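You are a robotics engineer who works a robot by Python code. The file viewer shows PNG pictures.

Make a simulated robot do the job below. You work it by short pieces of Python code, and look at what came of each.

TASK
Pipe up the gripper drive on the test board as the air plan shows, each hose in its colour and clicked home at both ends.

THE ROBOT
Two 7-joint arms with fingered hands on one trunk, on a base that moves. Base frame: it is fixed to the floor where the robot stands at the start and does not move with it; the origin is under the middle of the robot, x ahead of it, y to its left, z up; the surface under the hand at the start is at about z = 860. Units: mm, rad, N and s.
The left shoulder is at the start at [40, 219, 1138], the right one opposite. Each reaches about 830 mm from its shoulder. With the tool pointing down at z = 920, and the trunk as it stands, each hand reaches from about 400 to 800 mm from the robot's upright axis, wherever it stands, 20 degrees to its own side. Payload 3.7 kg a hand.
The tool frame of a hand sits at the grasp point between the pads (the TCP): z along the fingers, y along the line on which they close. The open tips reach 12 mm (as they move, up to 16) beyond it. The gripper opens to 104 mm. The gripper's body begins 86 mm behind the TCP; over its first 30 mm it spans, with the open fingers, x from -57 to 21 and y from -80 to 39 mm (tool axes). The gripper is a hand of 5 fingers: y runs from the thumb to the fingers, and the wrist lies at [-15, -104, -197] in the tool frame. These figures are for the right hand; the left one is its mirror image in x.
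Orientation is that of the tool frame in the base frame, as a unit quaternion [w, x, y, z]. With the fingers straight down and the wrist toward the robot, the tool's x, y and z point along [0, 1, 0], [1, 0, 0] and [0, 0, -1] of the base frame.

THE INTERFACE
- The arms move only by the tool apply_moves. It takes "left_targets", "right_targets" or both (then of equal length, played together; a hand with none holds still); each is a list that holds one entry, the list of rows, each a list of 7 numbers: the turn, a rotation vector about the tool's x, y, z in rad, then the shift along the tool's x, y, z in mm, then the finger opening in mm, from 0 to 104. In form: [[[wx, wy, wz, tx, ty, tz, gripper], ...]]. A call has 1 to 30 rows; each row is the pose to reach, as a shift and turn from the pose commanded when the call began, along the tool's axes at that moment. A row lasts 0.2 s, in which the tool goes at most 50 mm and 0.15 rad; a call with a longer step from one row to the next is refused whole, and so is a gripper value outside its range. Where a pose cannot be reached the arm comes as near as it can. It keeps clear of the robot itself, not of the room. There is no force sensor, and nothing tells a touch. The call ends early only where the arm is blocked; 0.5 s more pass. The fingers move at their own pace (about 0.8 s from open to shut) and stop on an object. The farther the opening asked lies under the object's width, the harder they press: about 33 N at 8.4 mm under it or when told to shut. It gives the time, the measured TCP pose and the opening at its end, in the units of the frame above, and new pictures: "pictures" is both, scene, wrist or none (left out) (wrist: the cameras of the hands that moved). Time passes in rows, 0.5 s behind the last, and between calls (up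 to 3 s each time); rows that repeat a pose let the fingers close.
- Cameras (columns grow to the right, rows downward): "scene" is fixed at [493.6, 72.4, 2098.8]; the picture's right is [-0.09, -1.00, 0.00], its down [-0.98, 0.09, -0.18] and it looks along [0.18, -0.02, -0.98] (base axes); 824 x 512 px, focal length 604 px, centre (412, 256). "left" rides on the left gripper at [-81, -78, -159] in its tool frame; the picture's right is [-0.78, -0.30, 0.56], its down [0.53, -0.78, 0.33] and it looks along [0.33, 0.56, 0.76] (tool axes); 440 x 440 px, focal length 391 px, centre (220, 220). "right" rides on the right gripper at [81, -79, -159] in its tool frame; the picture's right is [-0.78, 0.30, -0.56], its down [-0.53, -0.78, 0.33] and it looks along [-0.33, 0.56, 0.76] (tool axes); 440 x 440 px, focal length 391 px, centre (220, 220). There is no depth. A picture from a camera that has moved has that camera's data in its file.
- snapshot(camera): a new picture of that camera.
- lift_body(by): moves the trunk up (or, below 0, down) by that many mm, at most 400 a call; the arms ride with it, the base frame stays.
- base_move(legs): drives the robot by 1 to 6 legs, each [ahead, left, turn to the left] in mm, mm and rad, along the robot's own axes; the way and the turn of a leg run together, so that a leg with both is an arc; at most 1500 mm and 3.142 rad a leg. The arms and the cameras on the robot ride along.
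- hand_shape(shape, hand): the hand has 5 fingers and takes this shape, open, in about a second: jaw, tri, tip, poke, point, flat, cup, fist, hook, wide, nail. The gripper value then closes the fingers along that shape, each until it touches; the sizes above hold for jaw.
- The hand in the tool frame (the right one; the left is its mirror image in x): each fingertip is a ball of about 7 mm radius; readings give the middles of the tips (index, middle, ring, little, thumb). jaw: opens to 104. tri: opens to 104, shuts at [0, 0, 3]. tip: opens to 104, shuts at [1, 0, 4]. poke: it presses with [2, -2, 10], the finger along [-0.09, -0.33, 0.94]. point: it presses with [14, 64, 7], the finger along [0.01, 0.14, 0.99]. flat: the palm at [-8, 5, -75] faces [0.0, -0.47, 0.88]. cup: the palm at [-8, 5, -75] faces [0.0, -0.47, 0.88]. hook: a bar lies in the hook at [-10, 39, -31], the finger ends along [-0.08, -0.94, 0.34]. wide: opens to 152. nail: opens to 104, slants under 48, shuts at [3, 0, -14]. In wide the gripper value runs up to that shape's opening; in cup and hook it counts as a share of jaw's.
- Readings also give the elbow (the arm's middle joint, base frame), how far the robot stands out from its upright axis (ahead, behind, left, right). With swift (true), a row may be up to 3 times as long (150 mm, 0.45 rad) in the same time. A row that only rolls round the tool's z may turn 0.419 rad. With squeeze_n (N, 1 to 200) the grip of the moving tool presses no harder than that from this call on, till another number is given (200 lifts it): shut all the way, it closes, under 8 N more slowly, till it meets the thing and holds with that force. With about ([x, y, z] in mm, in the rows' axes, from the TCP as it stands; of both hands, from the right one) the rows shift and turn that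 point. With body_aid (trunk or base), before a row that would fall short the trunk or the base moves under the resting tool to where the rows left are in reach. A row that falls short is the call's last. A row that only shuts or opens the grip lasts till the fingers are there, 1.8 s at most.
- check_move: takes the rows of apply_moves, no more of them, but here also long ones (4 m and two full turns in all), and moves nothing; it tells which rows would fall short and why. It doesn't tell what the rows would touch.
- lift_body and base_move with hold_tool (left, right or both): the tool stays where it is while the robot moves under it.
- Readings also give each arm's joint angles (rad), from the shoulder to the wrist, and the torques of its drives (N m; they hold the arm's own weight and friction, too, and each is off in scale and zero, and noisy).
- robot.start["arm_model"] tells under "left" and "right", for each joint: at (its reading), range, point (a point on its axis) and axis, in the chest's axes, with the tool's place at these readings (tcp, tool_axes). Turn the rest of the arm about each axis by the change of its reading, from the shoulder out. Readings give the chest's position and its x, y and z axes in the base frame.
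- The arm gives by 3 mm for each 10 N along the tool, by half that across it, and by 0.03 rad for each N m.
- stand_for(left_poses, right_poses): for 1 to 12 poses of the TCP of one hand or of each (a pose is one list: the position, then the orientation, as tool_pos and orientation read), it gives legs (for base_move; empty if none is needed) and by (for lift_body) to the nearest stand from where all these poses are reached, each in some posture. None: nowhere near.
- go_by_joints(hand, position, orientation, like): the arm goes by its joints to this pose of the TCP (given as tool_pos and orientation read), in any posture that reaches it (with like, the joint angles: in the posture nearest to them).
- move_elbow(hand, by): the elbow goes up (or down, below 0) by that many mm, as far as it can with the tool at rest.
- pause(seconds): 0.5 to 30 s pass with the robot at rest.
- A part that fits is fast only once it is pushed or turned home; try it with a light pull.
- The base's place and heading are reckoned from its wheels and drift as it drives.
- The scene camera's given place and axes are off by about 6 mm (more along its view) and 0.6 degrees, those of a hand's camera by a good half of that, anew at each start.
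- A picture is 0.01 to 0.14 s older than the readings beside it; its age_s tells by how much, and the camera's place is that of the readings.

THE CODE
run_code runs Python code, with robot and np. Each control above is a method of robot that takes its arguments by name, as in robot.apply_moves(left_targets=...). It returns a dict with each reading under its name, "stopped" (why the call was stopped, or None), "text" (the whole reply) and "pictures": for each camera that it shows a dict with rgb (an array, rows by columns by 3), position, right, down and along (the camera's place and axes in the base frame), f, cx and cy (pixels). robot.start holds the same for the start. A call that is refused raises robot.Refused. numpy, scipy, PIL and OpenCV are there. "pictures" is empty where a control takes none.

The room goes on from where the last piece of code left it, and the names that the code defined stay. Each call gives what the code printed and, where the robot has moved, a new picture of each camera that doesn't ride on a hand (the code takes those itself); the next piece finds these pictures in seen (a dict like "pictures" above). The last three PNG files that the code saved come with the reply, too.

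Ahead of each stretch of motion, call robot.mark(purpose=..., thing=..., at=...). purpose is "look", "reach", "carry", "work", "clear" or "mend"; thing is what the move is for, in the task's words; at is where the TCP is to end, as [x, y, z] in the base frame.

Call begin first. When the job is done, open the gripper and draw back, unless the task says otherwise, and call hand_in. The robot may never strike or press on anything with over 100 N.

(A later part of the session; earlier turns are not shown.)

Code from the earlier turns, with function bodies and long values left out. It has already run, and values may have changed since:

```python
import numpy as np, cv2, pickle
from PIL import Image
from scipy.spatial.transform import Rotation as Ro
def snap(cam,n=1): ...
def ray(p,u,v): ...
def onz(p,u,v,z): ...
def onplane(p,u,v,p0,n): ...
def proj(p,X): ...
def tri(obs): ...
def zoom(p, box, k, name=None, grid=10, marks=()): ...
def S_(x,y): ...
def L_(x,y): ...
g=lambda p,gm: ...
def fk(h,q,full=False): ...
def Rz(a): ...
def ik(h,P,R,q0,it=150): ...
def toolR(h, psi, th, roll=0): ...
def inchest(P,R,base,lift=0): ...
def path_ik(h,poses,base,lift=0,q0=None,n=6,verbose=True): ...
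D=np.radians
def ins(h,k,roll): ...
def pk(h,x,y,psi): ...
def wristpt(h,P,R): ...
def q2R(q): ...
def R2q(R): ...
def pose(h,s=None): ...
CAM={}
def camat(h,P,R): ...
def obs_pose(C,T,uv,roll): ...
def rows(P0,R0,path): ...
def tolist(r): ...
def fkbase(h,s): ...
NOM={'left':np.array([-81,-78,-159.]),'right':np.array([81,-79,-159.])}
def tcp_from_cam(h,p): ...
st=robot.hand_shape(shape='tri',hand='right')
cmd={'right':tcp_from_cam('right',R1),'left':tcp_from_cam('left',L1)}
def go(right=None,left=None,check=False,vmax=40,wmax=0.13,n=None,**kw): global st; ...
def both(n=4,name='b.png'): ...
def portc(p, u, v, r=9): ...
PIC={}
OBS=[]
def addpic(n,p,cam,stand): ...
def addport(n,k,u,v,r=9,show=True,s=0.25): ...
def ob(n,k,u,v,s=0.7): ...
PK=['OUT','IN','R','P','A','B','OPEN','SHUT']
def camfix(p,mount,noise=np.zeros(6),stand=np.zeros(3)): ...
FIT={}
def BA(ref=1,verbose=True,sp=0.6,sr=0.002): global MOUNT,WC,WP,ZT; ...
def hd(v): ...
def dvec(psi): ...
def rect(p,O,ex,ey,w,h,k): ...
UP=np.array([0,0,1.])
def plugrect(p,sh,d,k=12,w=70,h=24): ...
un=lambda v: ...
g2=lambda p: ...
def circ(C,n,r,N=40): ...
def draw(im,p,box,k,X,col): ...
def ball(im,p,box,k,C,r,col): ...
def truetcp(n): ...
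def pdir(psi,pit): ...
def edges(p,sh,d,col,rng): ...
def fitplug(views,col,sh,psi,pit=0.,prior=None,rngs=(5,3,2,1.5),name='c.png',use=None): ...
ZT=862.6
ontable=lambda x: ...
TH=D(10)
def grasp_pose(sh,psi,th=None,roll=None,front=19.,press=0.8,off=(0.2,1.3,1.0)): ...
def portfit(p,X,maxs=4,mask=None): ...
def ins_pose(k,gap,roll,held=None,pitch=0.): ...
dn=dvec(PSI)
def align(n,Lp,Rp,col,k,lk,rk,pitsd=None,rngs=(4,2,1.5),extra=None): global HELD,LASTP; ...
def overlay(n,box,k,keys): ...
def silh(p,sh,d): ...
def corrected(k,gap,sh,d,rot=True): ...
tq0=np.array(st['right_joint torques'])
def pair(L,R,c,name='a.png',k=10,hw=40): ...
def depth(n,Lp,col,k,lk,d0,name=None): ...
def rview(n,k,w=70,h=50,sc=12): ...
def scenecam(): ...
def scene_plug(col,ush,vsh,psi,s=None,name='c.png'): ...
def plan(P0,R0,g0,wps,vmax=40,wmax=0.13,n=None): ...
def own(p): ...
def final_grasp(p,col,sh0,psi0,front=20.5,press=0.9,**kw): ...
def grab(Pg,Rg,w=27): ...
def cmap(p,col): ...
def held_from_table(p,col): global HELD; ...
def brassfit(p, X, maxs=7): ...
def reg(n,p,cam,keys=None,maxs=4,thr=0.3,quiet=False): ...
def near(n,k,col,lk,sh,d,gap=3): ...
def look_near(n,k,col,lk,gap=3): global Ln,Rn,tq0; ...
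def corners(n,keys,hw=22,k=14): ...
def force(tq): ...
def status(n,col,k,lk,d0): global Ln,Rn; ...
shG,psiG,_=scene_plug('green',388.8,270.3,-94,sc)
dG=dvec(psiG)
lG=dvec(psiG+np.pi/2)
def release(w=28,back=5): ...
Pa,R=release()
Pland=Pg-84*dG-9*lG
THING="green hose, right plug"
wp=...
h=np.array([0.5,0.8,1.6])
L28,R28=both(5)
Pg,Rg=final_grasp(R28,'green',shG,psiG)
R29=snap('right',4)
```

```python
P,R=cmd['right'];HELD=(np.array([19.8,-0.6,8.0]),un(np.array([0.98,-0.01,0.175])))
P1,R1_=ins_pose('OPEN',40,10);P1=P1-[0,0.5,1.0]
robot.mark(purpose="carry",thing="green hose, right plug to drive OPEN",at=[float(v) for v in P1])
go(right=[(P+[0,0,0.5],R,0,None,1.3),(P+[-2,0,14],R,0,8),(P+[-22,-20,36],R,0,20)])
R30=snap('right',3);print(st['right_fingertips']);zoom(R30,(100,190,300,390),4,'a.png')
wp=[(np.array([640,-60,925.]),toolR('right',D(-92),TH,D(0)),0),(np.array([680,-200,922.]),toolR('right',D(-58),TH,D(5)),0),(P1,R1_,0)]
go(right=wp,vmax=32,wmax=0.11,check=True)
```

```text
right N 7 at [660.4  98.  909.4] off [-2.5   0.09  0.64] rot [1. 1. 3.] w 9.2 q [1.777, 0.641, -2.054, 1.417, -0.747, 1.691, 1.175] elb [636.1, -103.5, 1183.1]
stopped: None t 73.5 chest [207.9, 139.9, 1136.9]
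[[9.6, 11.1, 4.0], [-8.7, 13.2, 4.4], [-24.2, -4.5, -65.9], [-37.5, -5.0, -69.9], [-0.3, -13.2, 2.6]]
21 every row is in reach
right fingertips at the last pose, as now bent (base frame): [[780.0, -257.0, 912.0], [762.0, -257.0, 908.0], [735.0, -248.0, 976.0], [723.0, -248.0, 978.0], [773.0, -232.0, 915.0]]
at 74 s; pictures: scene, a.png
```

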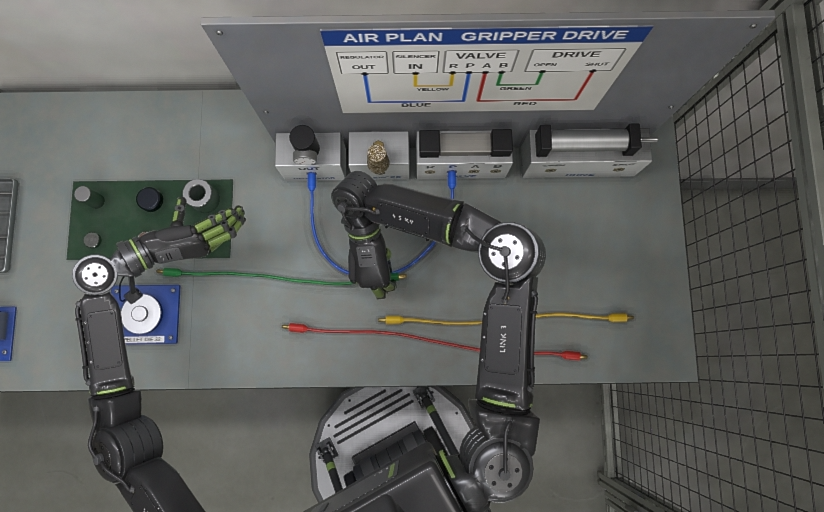

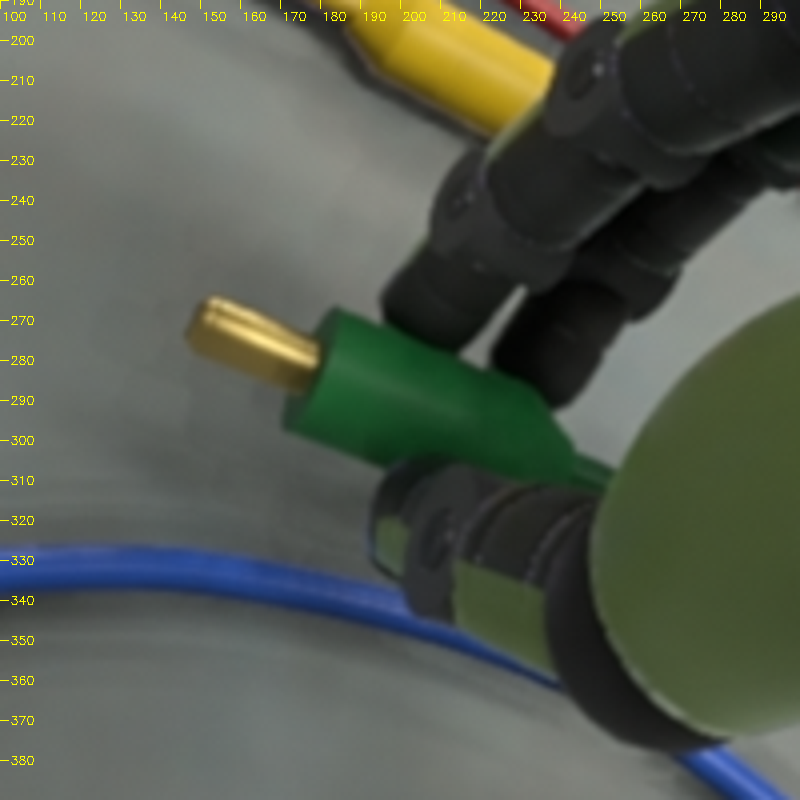

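```python
def held_own(p,col,z0=4.6,slope=0.18):
    global HELD
    c,P,R=own(p);d=R@HELD[1]
    def pr(x):
        s=R.T@(x[:3]-P);e=R.T@pdir(x[3],x[4]);return [(s[2]-slope*s[0]-z0)/.1,(e[2]-slope*e[0])/.003]
    sh,psi,pit=fitplug([c],col,P+R@HELD[0],np.arctan2(d[1],d[0]),np.arcsin(d[2]),prior=pr,rngs=(6,3,2,1.5),name=None);HELD=(R.T@(sh-P),R.T@pdir(psi,pit));print('held',*HELD)
held_own(R30,'green')
P1,R1_=ins_pose('OPEN',40,10);P1=P1-[0,0,1.0];wp[-1]=(P1,R1_,0)
go(right=wp,vmax=32,wmax=0.11);print(st['right_fingertips'])
L31,R31=both(6)
sh,d=align('31',L31,R31,'green','OPEN',['IN','R','OPEN','SHUT'],['B','OPEN','SHUT'])
```

```text
plug sh [661.32  78.08 904.77] tip [661.41  62.08 904.6 ] psi -89.7 pitch -0.6 sd [0.07 0.16 0.1 ] [0.28 0.16] n [44] bias [0.11 0.11]
held [18.7  -2.54  7.97] [ 0.98 -0.09  0.18]
right N 20 at [ 771.9 -245.9  916.9] off [-1.11  0.65  1.99] rot [ 3. -0. -1.] w 9.1 q [2.159, 1.51, -2.217, 1.737, -1.981, 1.747, -0.738] elb [485.6, -321.9, 1142.0]
stopped: None t 78.4 chest [207.4, 138.6, 1134.3]
[[9.6, 11.1, 4.0], [-8.7, 13.2, 4.4], [-24.2, -4.5, -65.9], [-37.5, -5.0, -69.9], [-0.3, -13.2, 2.6]]
left camTCP [ 804.01  411.81 1010.19] -cmd [ 2.45  2.27 -0.24] [ 2.6 -4.5  0.7]
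right camTCP [ 772.29 -247.02  916.45] -cmd [-0.72 -0.47  1.54] [ 1.6 -1.   0.1]
  L31 IN [271.08 135.3 ] q 0.09 shift [1.1  0.37] 
  L31 R [251.74 104.94] q 0.09 shift [1.26 0.18] 
  L31 OPEN [221.1   57.75] q 0.07 shift [1.08 0.12] 
  L31 SHUT [210.04  40.32] q 0.05 shift [1.36 0.22] 
L31 ports ['IN', 'R', 'OPEN', 'SHUT'] corr [-0.27 -0.12  0.24 -2.32  0.01 -0.8 ] cost 1.4
  R31 OPEN [ 68.36 233.79] q 0.11 shift [ 2.13 -5.32] flat
  R31 SHUT [172.51  19.24] q 0.32 shift [  3.88 -11.29] flat
R31 ports ['OPEN', 'SHUT'] corr [ 0.22  0.67 -5.12  6.27 -0.3  -1.59] cost 28.4
plug sh [ 793.76 -243.87  912.32] tip [ 809.71 -245.1   912.54] psi -4.4 pitch 0.8 sd [0.24 0.06 0.16] [0.27 0.74] n [39, 52] bias [-0.54 -0.59 -0.06 -0.21]
held [20.51 -5.    3.02] [ 0.98 -0.1   0.16] | tip gap 39.5 left 2.86 up 0.96 | yaw 0.3 pitch 0.8
tcp est [ 772.5  -245.12  911.08] -cmd [-0.51  1.43 -3.83] read-cmd [-1.11  0.65  1.99]
at 78 s; pictures: scene, b.png, c.png
```

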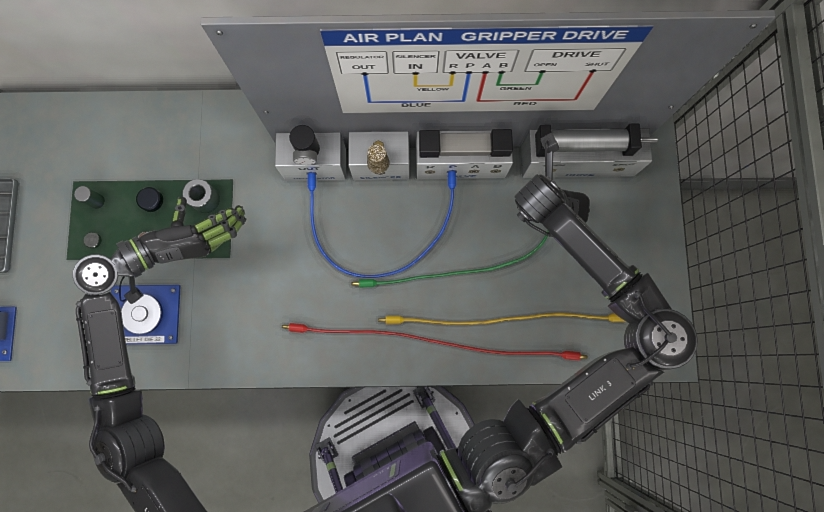

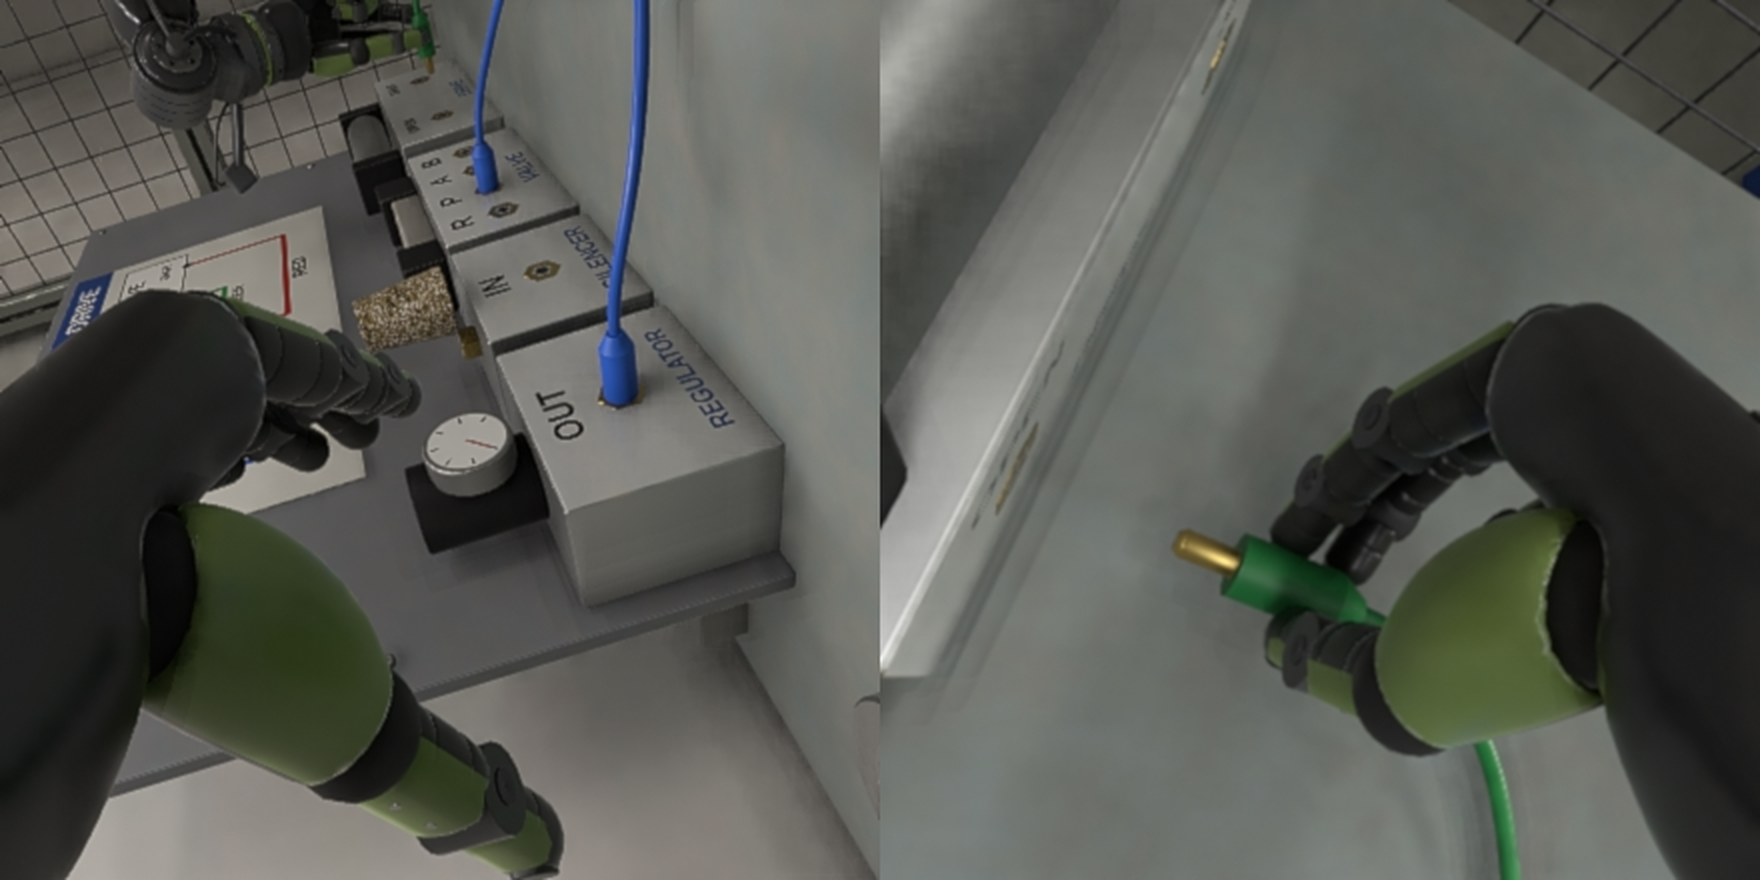

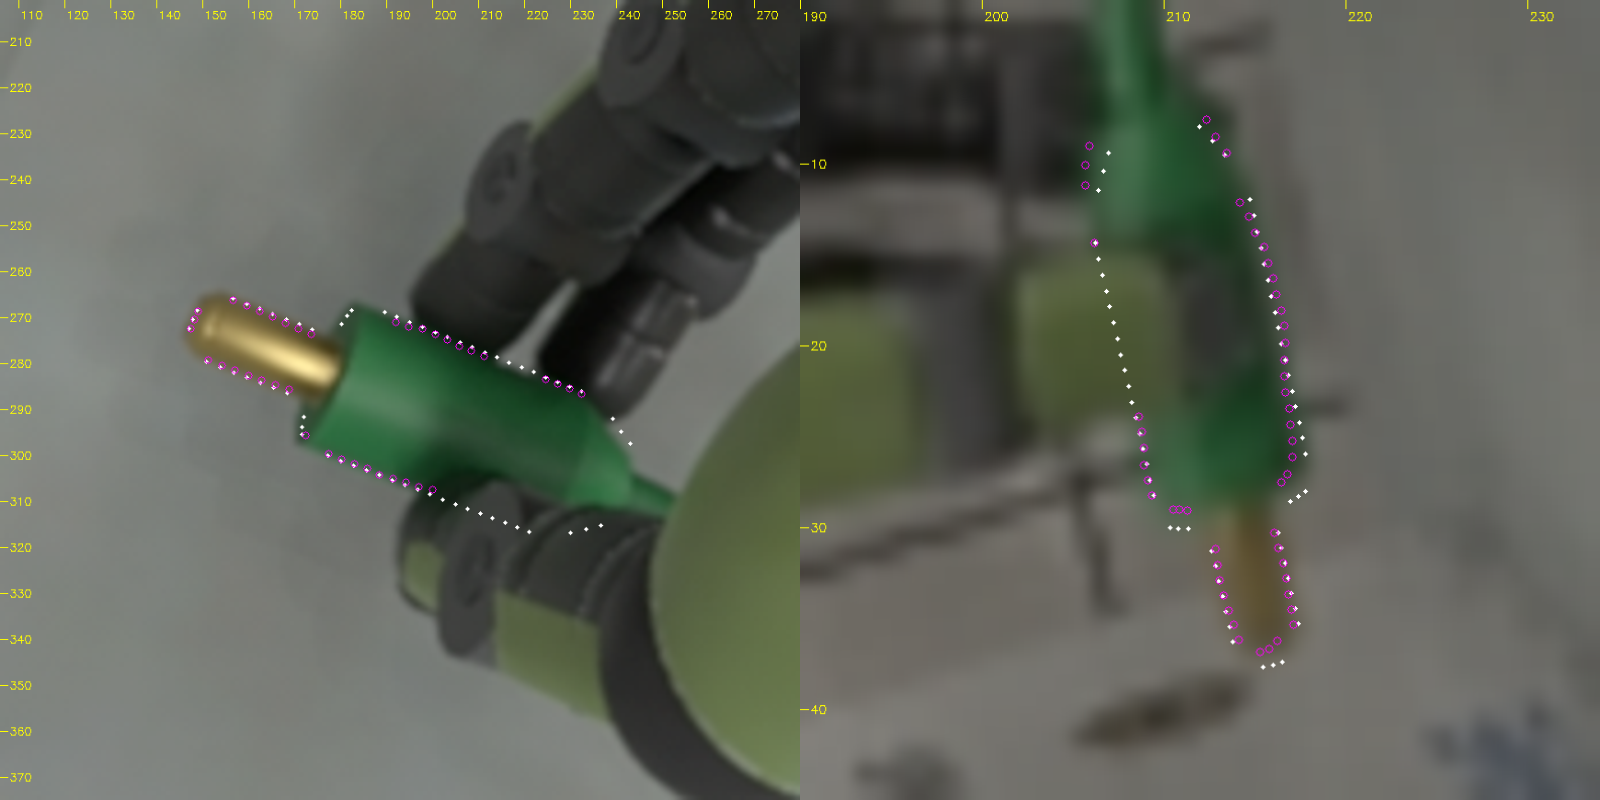

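```python
import time
reg('R31',R31,'right',['OPEN'],thr=0.3)
for n in [n for n in PIC if n[0]=='L' and n not in ('L0','L1','L2','L8','L20','L22','L31')]:
    del PIC[n];OBS[:]=[o for o in OBS if o[0]!=n]
old={k:WP[k].copy() for k in PK};keep=dict(WC)
t=time.time();BA(verbose=False,sp=0.9);print(time.time()-t)
for k in keep: WC.setdefault(k,keep[k])
for k in PK: print(k,WP[k],WP[k]-old[k])
ZTfit=ZT;ZT=862.6;PSI=FIT['board'][1];dn=dvec(PSI);ln=dvec(PSI+np.pi/2)
HELD=(np.array([18.7,-2.5,8.0]),un(np.array([.98,-.09,.18])))
sh,d=align('31',L31,R31,'green','OPEN',['IN','R','OPEN','SHUT'],['OPEN'])
Image.fromarray(overlay('R31',(0,170,220,350),5,['OPEN'])).save('a.png')
```

```text
R31 OPEN [ 68.36 233.79] q 0.11 shift [ 2.13 -5.32] flat
R31 ports ['OPEN'] corr [ 0.06  2.03 -0.48  2.   -0.03  0.12] cost 3.4
cost 30.37116963917854 406 board [869.3   -4.61 911.8 ] sd [0.58 0.12 1.13] ztab 863.0511060749113 [1.37]
left [ 0.9  -0.27 -1.04 -0.75  1.58 -1.29] sd [1.45 1.19 1.6  2.22 2.07 2.34]
right [-2.74 -1.68 -4.85 -1.91  4.11 -2.18] sd [0.75 0.74 1.1  2.7  2.49 1.79]
scene [ 1.02  0.84  0.75 -5.62  1.42  1.77] sd [4.84 5.36 2.85 4.43 3.92 3.12]
stand 0 [-4.79 -3.66 -1.33]
10.775794744491577
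OUT [888.23 234.55 911.8 ] [-0.39 -0.03  0.21]
IN [877.01  95.48 911.8 ] [-0.25 -0.29  0.21]
R [868.8   -6.26 911.8 ] [-0.15 -0.61  0.21]
P [865.18 -51.09 911.8 ] [-0.11 -0.72  0.21]
A [861.57 -95.82 911.8 ] [-0.06 -0.81  0.21]
B [ 857.96 -140.61  911.8 ] [-0.02 -0.98  0.21]
OPEN [ 848.92 -252.69  911.8 ] [ 0.07 -1.52  0.21]
SHUT [ 837.68 -392.    911.8 ] [ 0.22 -1.67  0.21]
  L31 IN [271.07 135.29] q 0.09 shift [0.68 0.37] 
  L31 R [251.76 104.94] q 0.09 shift [0.83 0.17] 
  L31 OPEN [221.09  57.73] q 0.08 shift [0.55 0.07] 
  L31 SHUT [210.1   40.31] q 0.07 shift [0.83 0.11] 
L31 ports ['IN', 'R', 'OPEN', 'SHUT'] corr [-0.33 -0.26  0.16 -1.33  0.05 -0.26] cost 0.9
  R31 OPEN [ 68.36 233.71] q 0.10 shift [ 0.07 -1.46] flat
R31 ports ['OPEN'] corr [-0.16  0.5  -0.13  0.5   0.15 -0.01] cost 0.2
plug sh [ 792.03 -245.6   912.69] tip [ 807.97 -246.87  912.89] psi -4.6 pitch 0.7 sd [0.26 0.07 0.17] [0.31 0.67] n [48, 53] bias [-0.19 -0.46 -0.08 -0.12]
held [18.54 -3.48  7.41] [ 0.98 -0.09  0.16] | tip gap 41.3 left 2.50 up 1.10 | yaw 0.0 pitch 0.7
tcp est [ 772.11 -246.42  916.31] -cmd [-0.9   0.12  1.41] read-cmd [-1.11  0.65  1.99]
at 78 s; pictures: c.png, a.png
```

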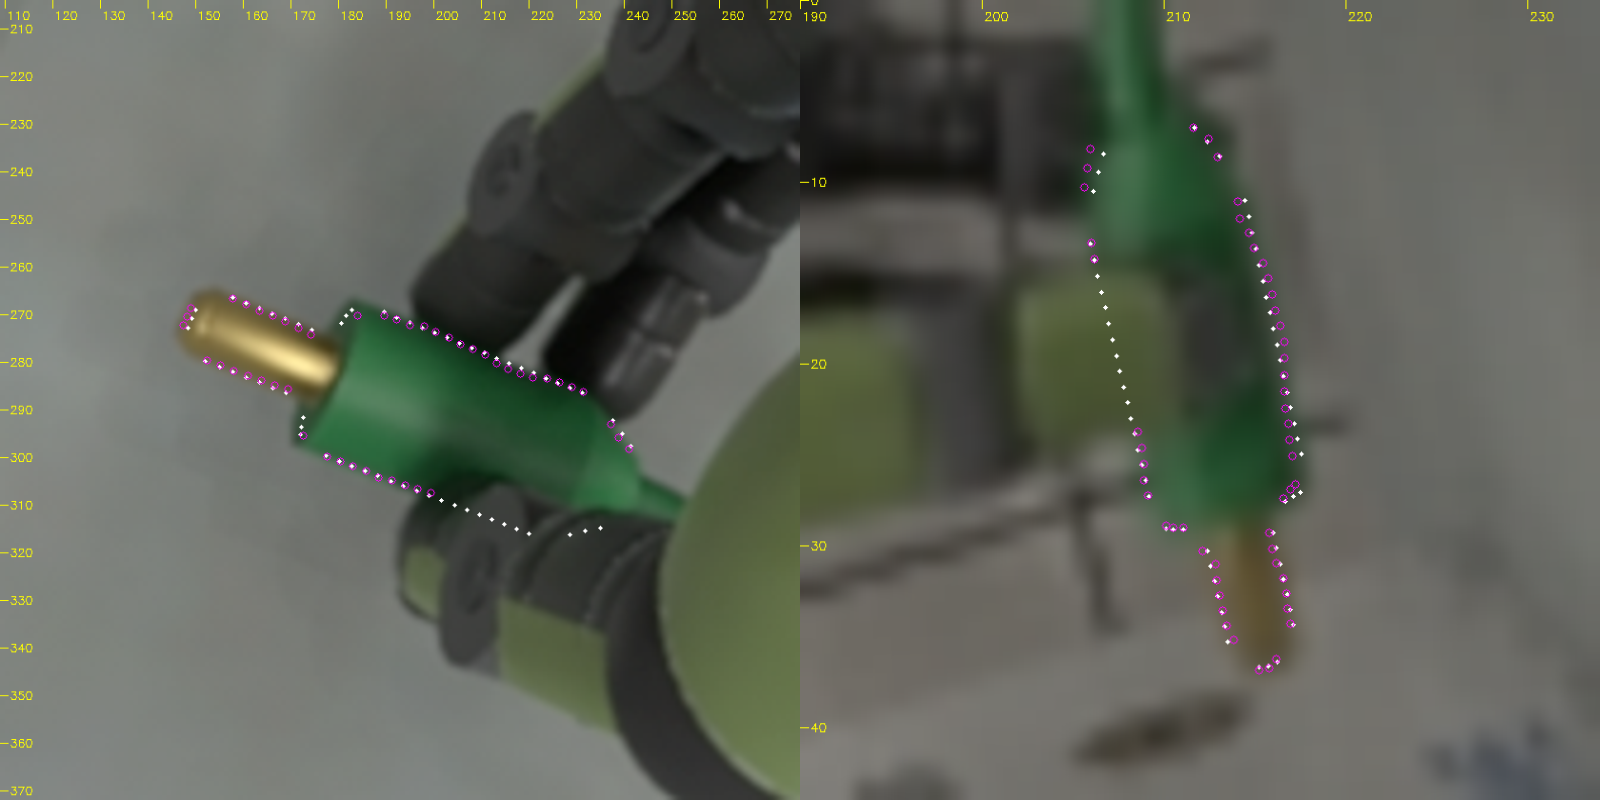

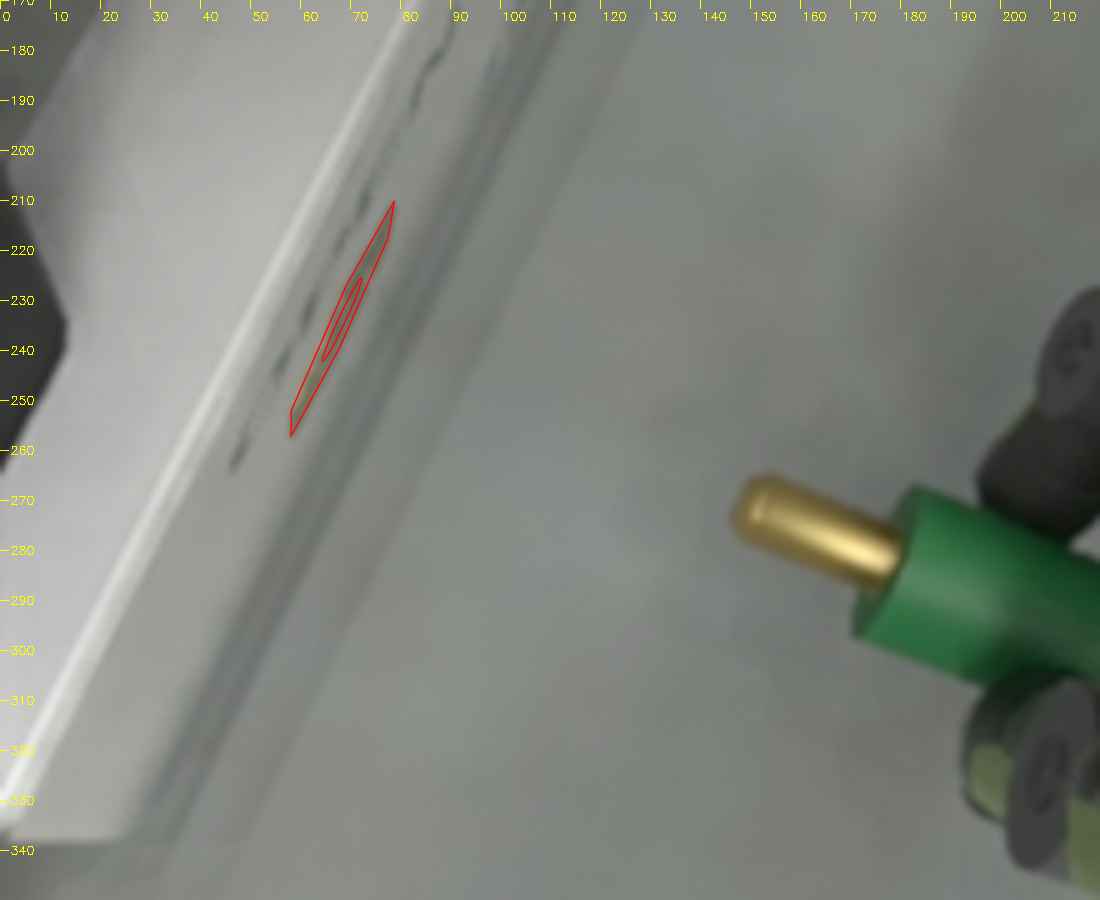

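```python
P,R=truetcp('R22');box=np.array([90,105,140,155]);k=16;p=WC['L22'];im=zoom(g(p,.6),box,k)
Cl=P+R@NOM['right'];M=R@CAM['right'][1]
def cube(C,M,a,back):
    import itertools
    return np.array([C+M@np.array([i*a,j*a,-back+l*a]) for i,j,l in itertools.product((-1,1),repeat=3)])
for q in proj(p,cube(Cl,M,11,13)): cv2.circle(im,tuple(int(v) for v in (q-box[:2])*k),4,(255,0,0),-1)
ball(im,p,box,k,Cl,1,(0,255,0));Image.fromarray(im).save('a.png')
print('board behind ports',(WP['regBack']-WP['OUT'])@dn)
Pn,Rn_=corrected('OPEN',-16,sh,d);off=truetcp('R31')[0]-cmd['right'][0]
print('camera front beyond ports',((cube(Pn+off+Rn_@NOM['right'],Rn_@CAM['right'][1],11,13)-WP['OPEN'])@dn).max())
```

```text
board behind ports 69.66436619652683
camera front beyond ports 61.08375309357519
at 78 s; pictures: a.png
```

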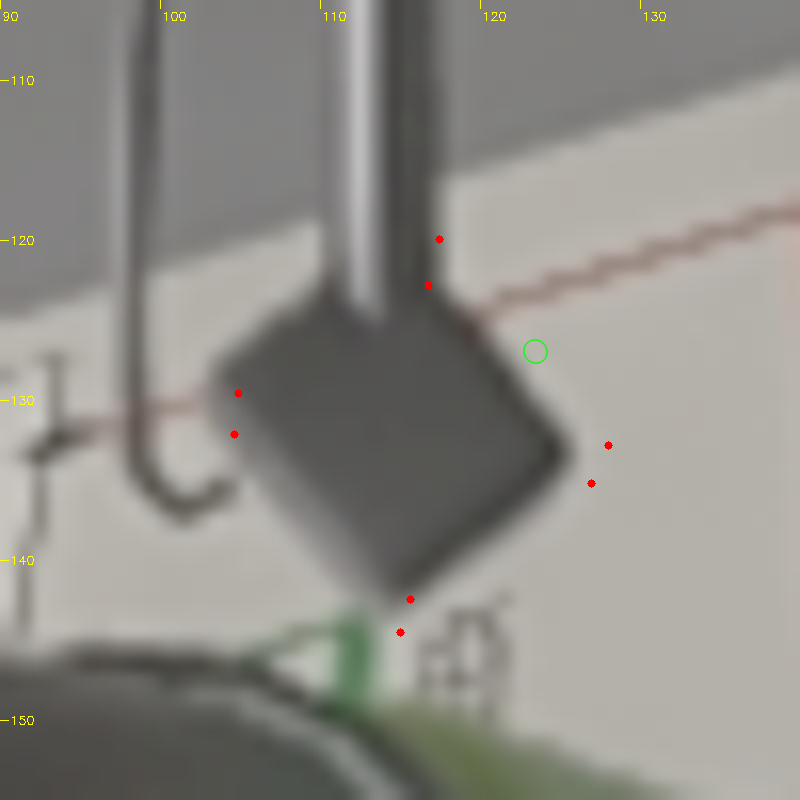

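```python
AIM=pdir(PSI+D(1),D(1.6))
def corrected(k,gap,sh,d,rot=True):
    P,R=cmd['right'];W=Ro.from_rotvec(np.cross(d,AIM)*rot).as_matrix();tip=sh+16*d
    return WP[k]-gap*dn+W@(P-tip),W@R
THING="green hose, right plug"
tip=near('32','OPEN','green',['IN','R','SHUT','OPEN'],sh+0.5*-ln,d)
```

```text
right N 6 at [ 810.1 -251.7  914. ] off [-0.87  0.51  0.72] rot [-4. -2. -4.] w 9.1 q [2.1, 1.408, -2.218, 1.574, -1.953, 1.642, -0.791] elb [508.0, -305.8, 1158.8]
stopped: None t 79.9 chest [207.6, 138.7, 1134.3]
left camTCP [ 804.1  411.8 1010.1] -cmd [ 2.54  2.26 -0.33] [ 2.5 -4.6  0.7]
right camTCP [ 811.17 -253.46  916.88] -cmd [ 0.2  -1.25  3.6 ] [-3.8 -3.3 -3.5]
L32 ports ['IN', 'R', 'OPEN'] corr [-0.42 -0.41  0.33 -1.06 -0.15 -0.09] cost 0.8
plug sh [ 829.82 -251.62  911.45] tip [ 845.78 -252.76  911.75] psi -4.1 pitch 1.1 sd [0.21 0.07 0.17] [0.32 0.66] n [40, 46] bias [ 0.03 -0.5  -0.17 -0.11]
held [17.68 -3.14  7.91] | tip gap 3.1 left -0.33 up -0.04 | yaw 0.5 pitch 1.1 tcp-cmd [-0.33 -0.37  2.16]
at 80 s; pictures: scene, b.png, c.png, a.png
```

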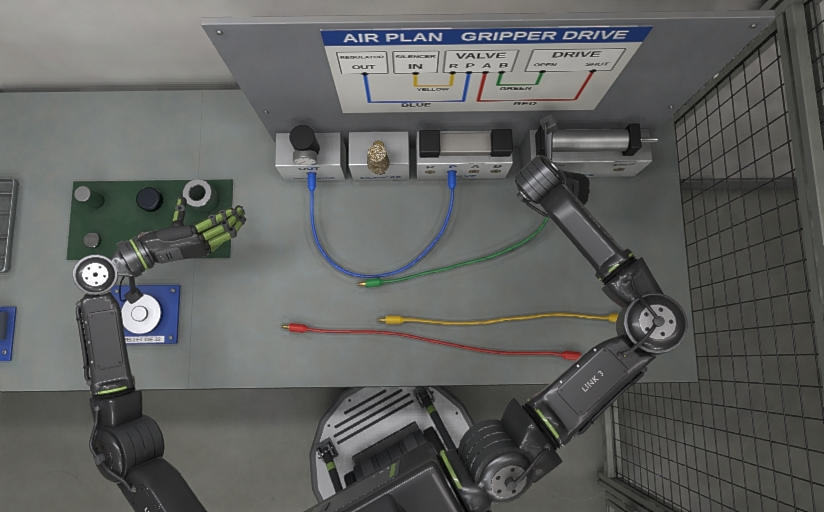

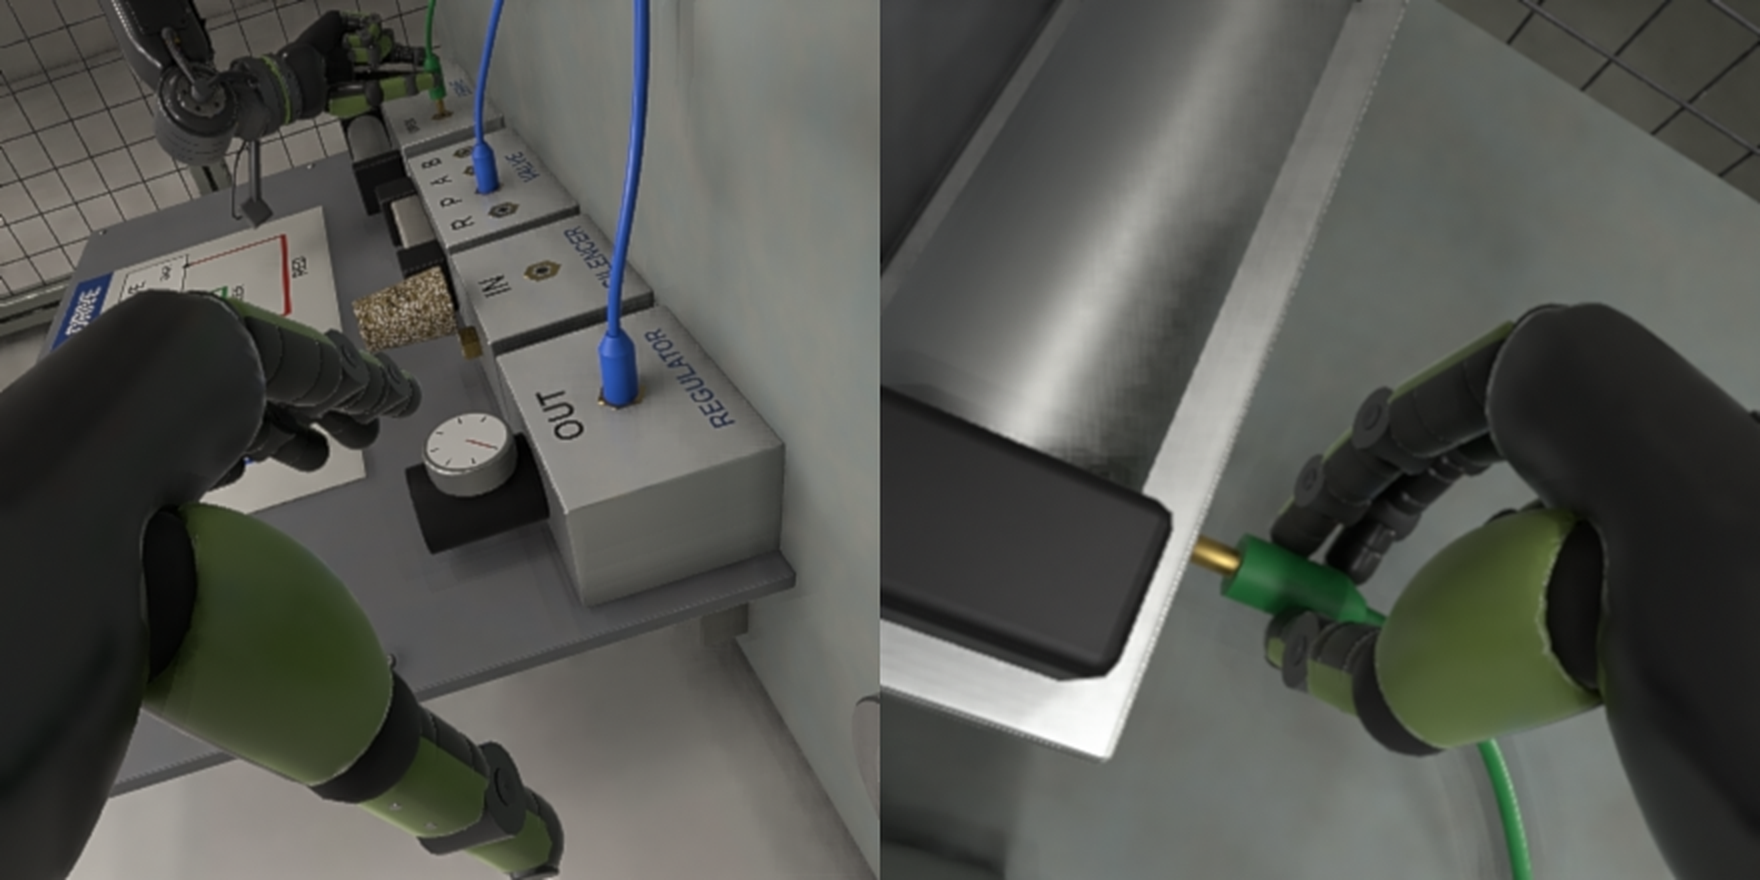

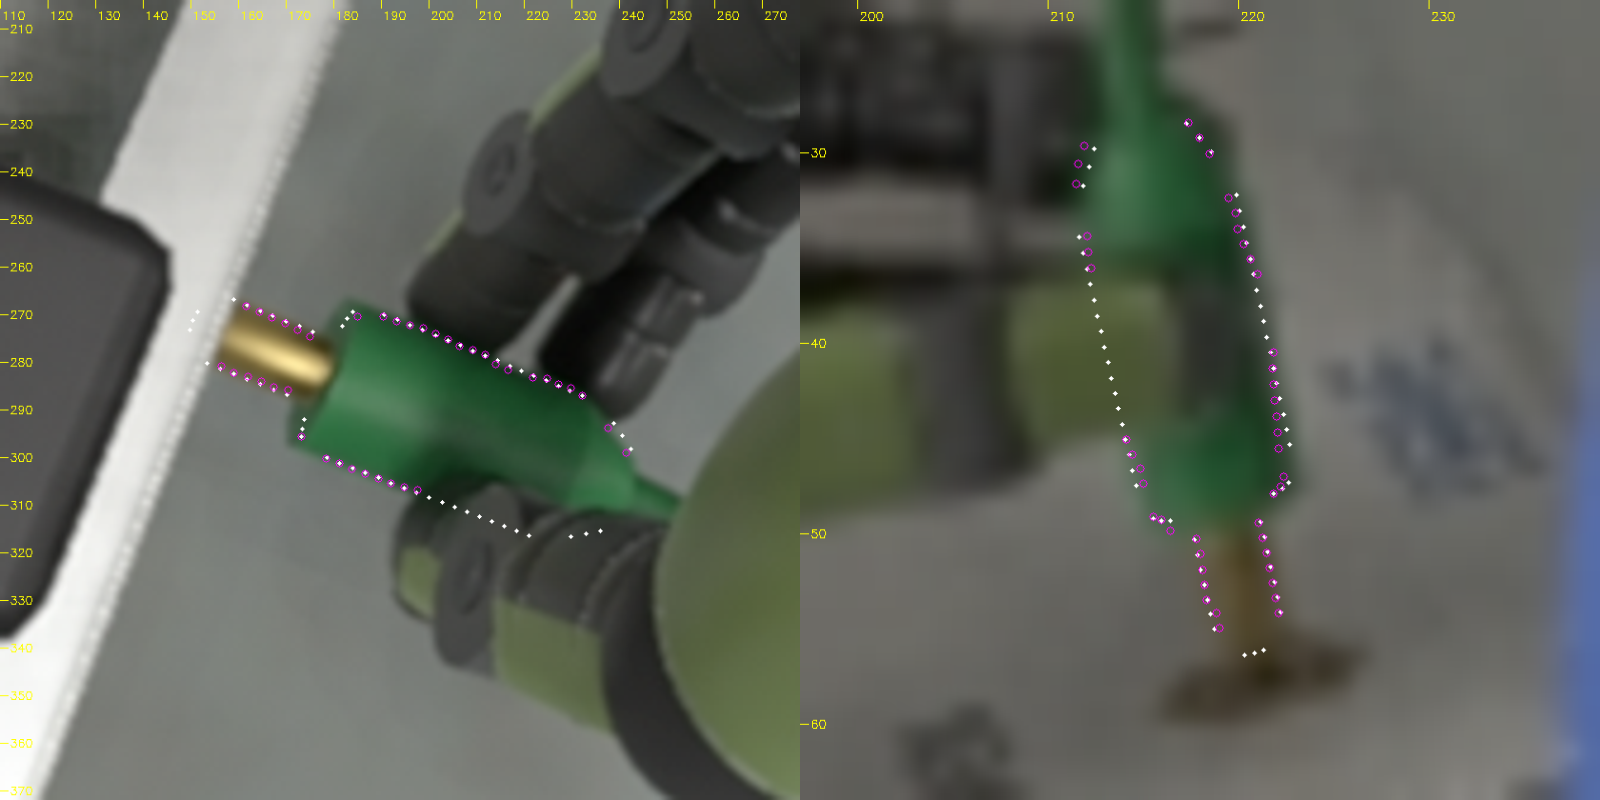

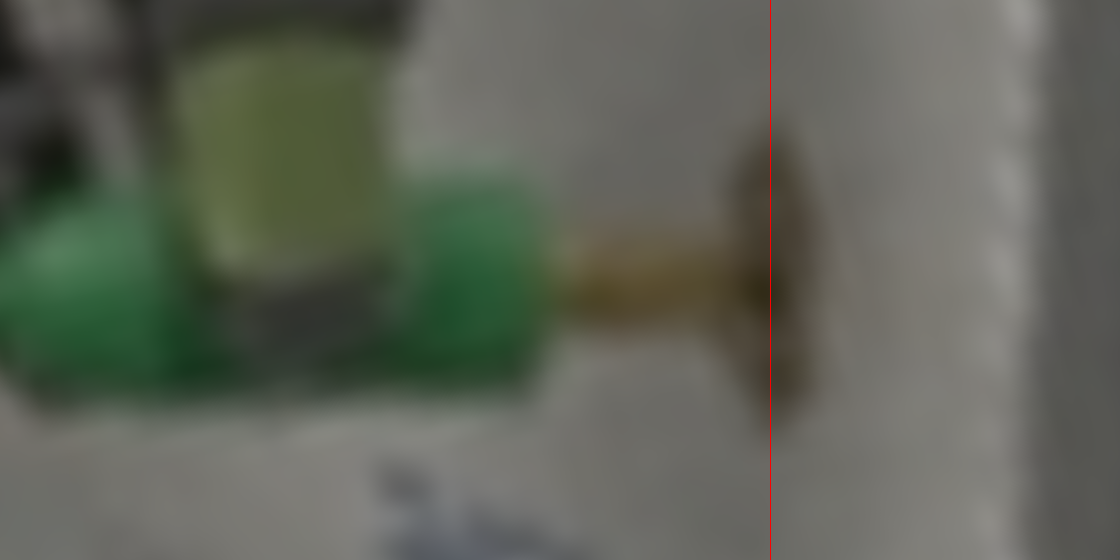

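```python
def status(n,col,k,lk,d0):
    global Ln,Rn
    Ln,Rn=both(4);F=force(tq0);c,P,R=own(Rn)
    print('tips',st['right_fingertips'][0],st['right_fingertips'][1],st['right_fingertips'][4],'force fwd,left,up',F.round(1),'TCP to face %.1f'%((WP[k]-P)@dn),'cam front %.1f'%((cube(P+R@NOM['right'],R@CAM['right'][1],11,13)-WP[k])@dn).max())
    sh=depth('L'+n,Ln,col,k,lk,d0);Image.fromarray(rview('L'+n,k,w=80,h=40,sc=14)).save('a.png');return (WP[k]-sh)@dn,F
def insert(n,k,col,lk,tip,home=18.5):
    P,R=cmd['right'];c=-(tip@ln)*0.85*ln-tip[2]*UP;gap=-tip@dn
    go(right=[(P+c+1*dn,R,0,1.5),(P+c+(gap+7)*dn,R,0,3)])
    g_,F=status(n+'a',col,k,lk,11)
    if g_>13 or F[0]>9: print('NOT ENTERED');return
    P,R=cmd['right']
    go(right=[(P+1*dn,R,0,1),(P+(g_-11.3+home+0.5)*dn-0.5*UP,R,0,3)],squeeze_n=20)
    return status(n+'b',col,k,lk,1)
insert('33','OPEN','green',['IN','R'],tip)
```

```text
right N 6 at [ 818.1 -252.3  913.9] off [-2.98  0.44  0.58] rot [-3.  3. -7.] w 9.1 q [2.079, 1.374, -2.218, 1.524, -1.932, 1.621, -0.803] elb [516.7, -302.0, 1161.4]
stopped: None t 81.3 chest [206.3, 137.7, 1134.1]
left camTCP [ 803.52  411.54 1010.48] -cmd [1.97 2.   0.05] [ 2.6 -5.2  0.2]
right camTCP [ 819.86 -254.54  914.35] -cmd [-1.21 -1.79  1.03] [-5.   0.5 -4.2]
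tips [9.6, 11.1, 4.0] [-8.7, 13.2, 4.4] [-0.4, -14.1, 3.3] force fwd,left,up [ 6.   0.8 -0.6] TCP to face 29.8 cam front 45.1
L33a ports ['IN', 'R'] corr [-0.3  -0.26  0.3  -1.08 -0.16 -0.54] cost 0.5
plug sh [ 837.18 -251.74  911.49] tip [ 853.11 -253.03  912.29] psi -4.6 pitch 2.9 sd [0.45 0.16 0.42] [0.57 1.46] n [33] bias [-0.21  0.  ]
sleeve gap 11.8
right N 9 at [ 831.5 -255.6  915.2] off [-8.98 -1.29  2.38] rot [ -7.   9. -11.] w 8.0 q [1.958, 1.33, -2.108, 1.429, -1.925, 1.607, -0.843] elb [528.0, -291.0, 1161.2]
stopped: None t 83.4 chest [203.3, 139.2, 1136.6]
left camTCP [ 801.05  410.71 1012.89] -cmd [-0.5   1.17  2.46] [ 0.6 -6.9 -0.2]
right camTCP [ 832.59 -254.21  916.29] -cmd [-7.89  0.09  3.47] [-4.5  6.6 -8. ]
tips [7.4, 10.2, 4.1] [-9.3, 11.8, 3.0] [-8.2, -12.1, 2.0] force fwd,left,up [19.3  1.3 -4.8] TCP to face 16.6 cam front 59.7
L33b ports ['IN', 'R'] corr [-0.1  -0.05 -0.34  0.65  0.41  0.09] cost 0.3
plug sh [ 843.16 -252.22  911.87] tip [ 859.1  -253.51  911.49] psi -4.6 pitch -1.4 sd [0.39 0.16 0.45] [0.57 1.3 ] n [34] bias [0.23 0.  ]
sleeve gap 5.8
at 83 s; pictures: scene, b.png, a.png
```

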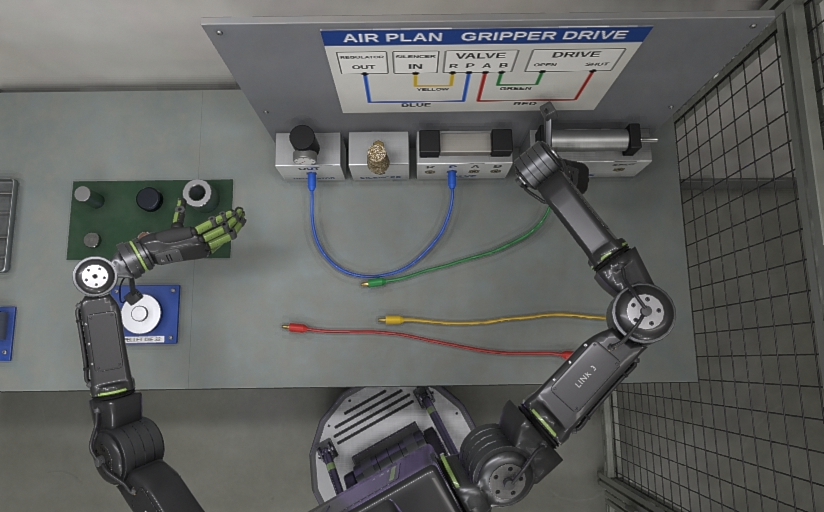

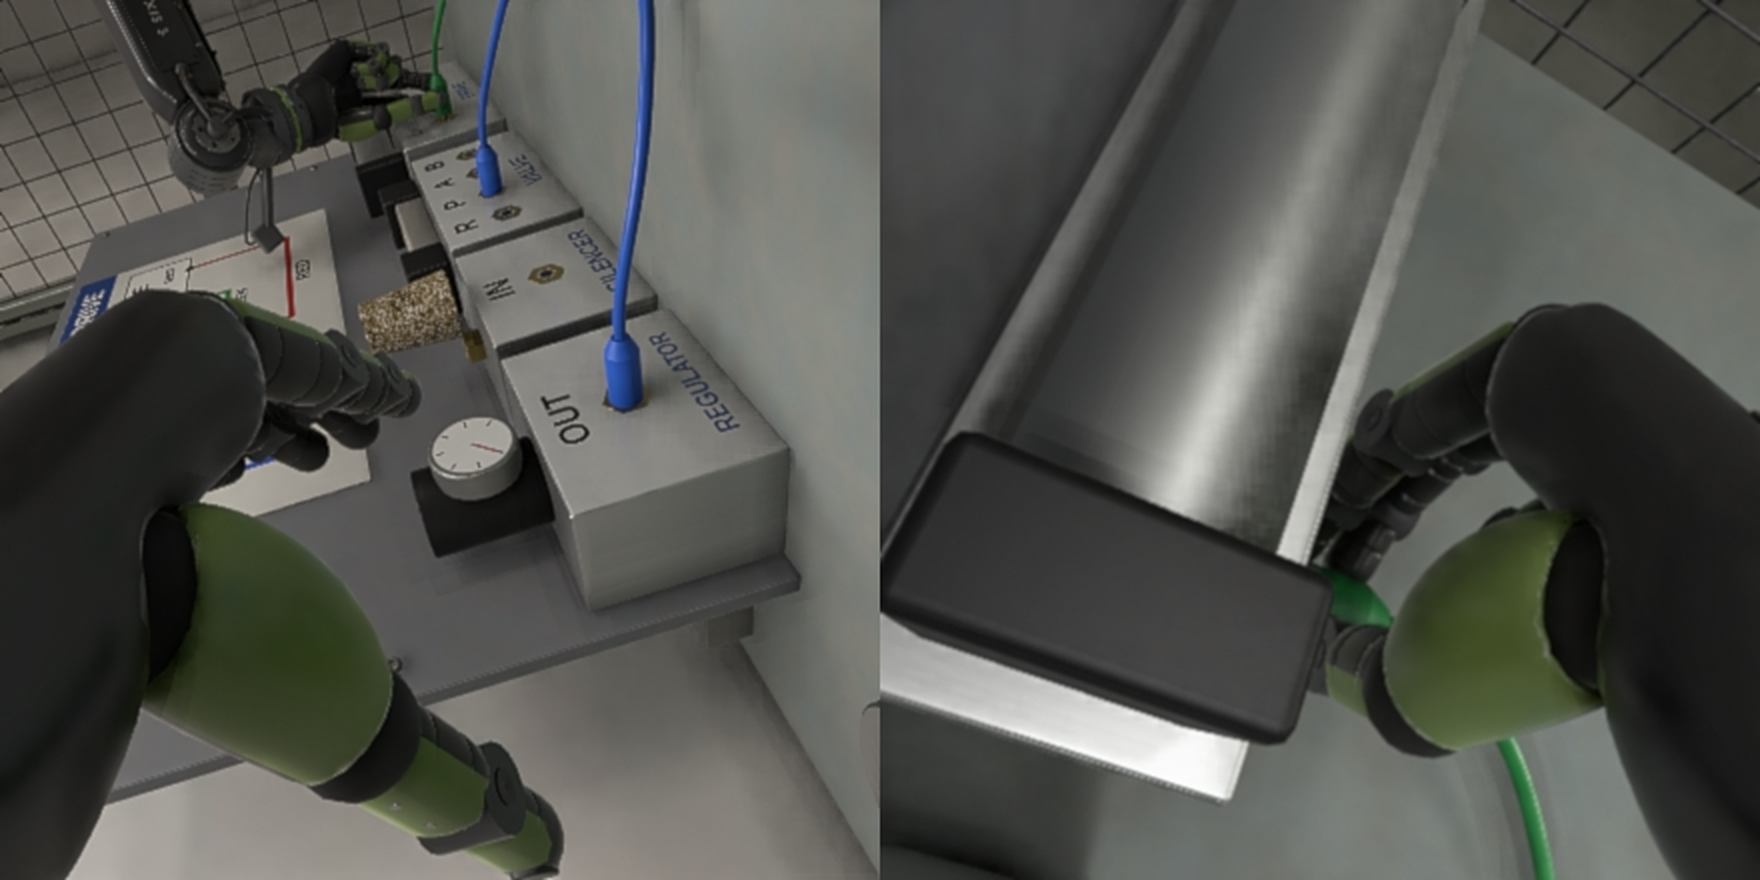

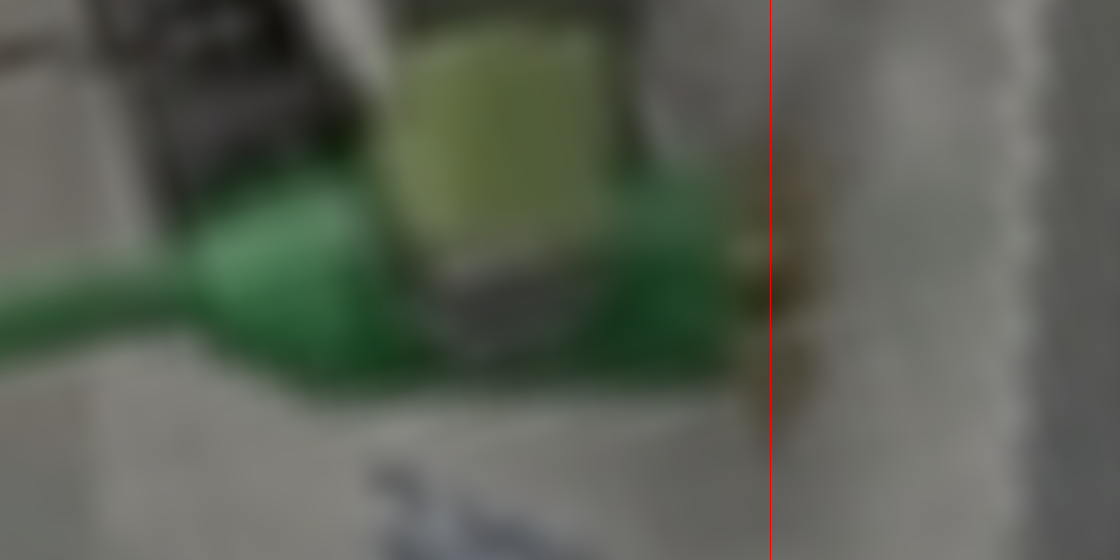

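```python
def regrip(k,gap,off,roll=10,th=11.5,front=22.5,z0=2.6,unload=12,sq=24):
    P,R=cmd['right'];Rn_=toolR('right',PSI,D(th),D(roll));s=np.tan(D(th))
    Pn=WP[k]-gap*dn-Rn_@np.array([front,0,z0+s*front])-np.array(off)
    go(right=[(P-unload*dn,R,0,6),(P-unload*dn,R,24,None,1.3),(Pn,Rn_,24,4)],wmax=0.05)
    go(right=[(Pn,Rn_,0)],n=2,squeeze_n=sq)
robot.mark(purpose="mend",thing=THING+" into OPEN",at=[float(v) for v in WP['OPEN']-23*dn])
regrip('OPEN',5.8,(-0.6,0,1.5))
tq0=np.array(st['right_joint torques'])
status('34','green','OPEN',['IN','R'],6);zoom(Rn,(130,220,280,370),6,'c.png')
```

```text
right N 7 at [ 818.2 -249.8  914.6] off [-2.1   0.97  1.8 ] rot [ 2. -4.  3.] w 26.7 q [1.984, 1.424, -2.093, 1.576, -1.998, 1.599, -0.852] elb [503.2, -306.3, 1154.4]
stopped: None t 85.3 chest [206.6, 138.8, 1137.3]
right N 2 at [ 820.2 -249.2  915.4] off [-0.1   1.57  2.6 ] rot [ 0. -2.  3.] w 13.3 q [1.984, 1.424, -2.093, 1.576, -1.997, 1.6, -0.852] elb [503.2, -306.3, 1154.4]
stopped: None t 86.8 chest [206.7, 138.6, 1136.3]
left camTCP [ 802.9   410.81 1010.94] -cmd [1.35 1.27 0.51] [ 2.  -4.3 -0.1]
right camTCP [ 820.12 -251.3   913.03] -cmd [-0.18 -0.53  0.23] [ 2.9 -3.4  3.8]
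tips [8.1, 13.0, 3.7] [-7.7, 11.9, 4.0] [1.7, -11.5, 2.1] force fwd,left,up [0. 0. 0.] TCP to face 28.9 cam front 37.0
L34 ports ['IN', 'R'] corr [ 0.17  0.09 -0.07 -0.34  0.04  0.67] cost 0.3
plug sh [ 843.85 -252.28  912.22] tip [ 859.79 -253.57  912.85] psi -4.6 pitch 2.3 sd [0.43 0.16 0.4 ] [0.57 1.69] n [37] bias [-0.13  0.  ]
sleeve gap 5.1
at 87 s; pictures: scene, b.png, a.png, c.png
```

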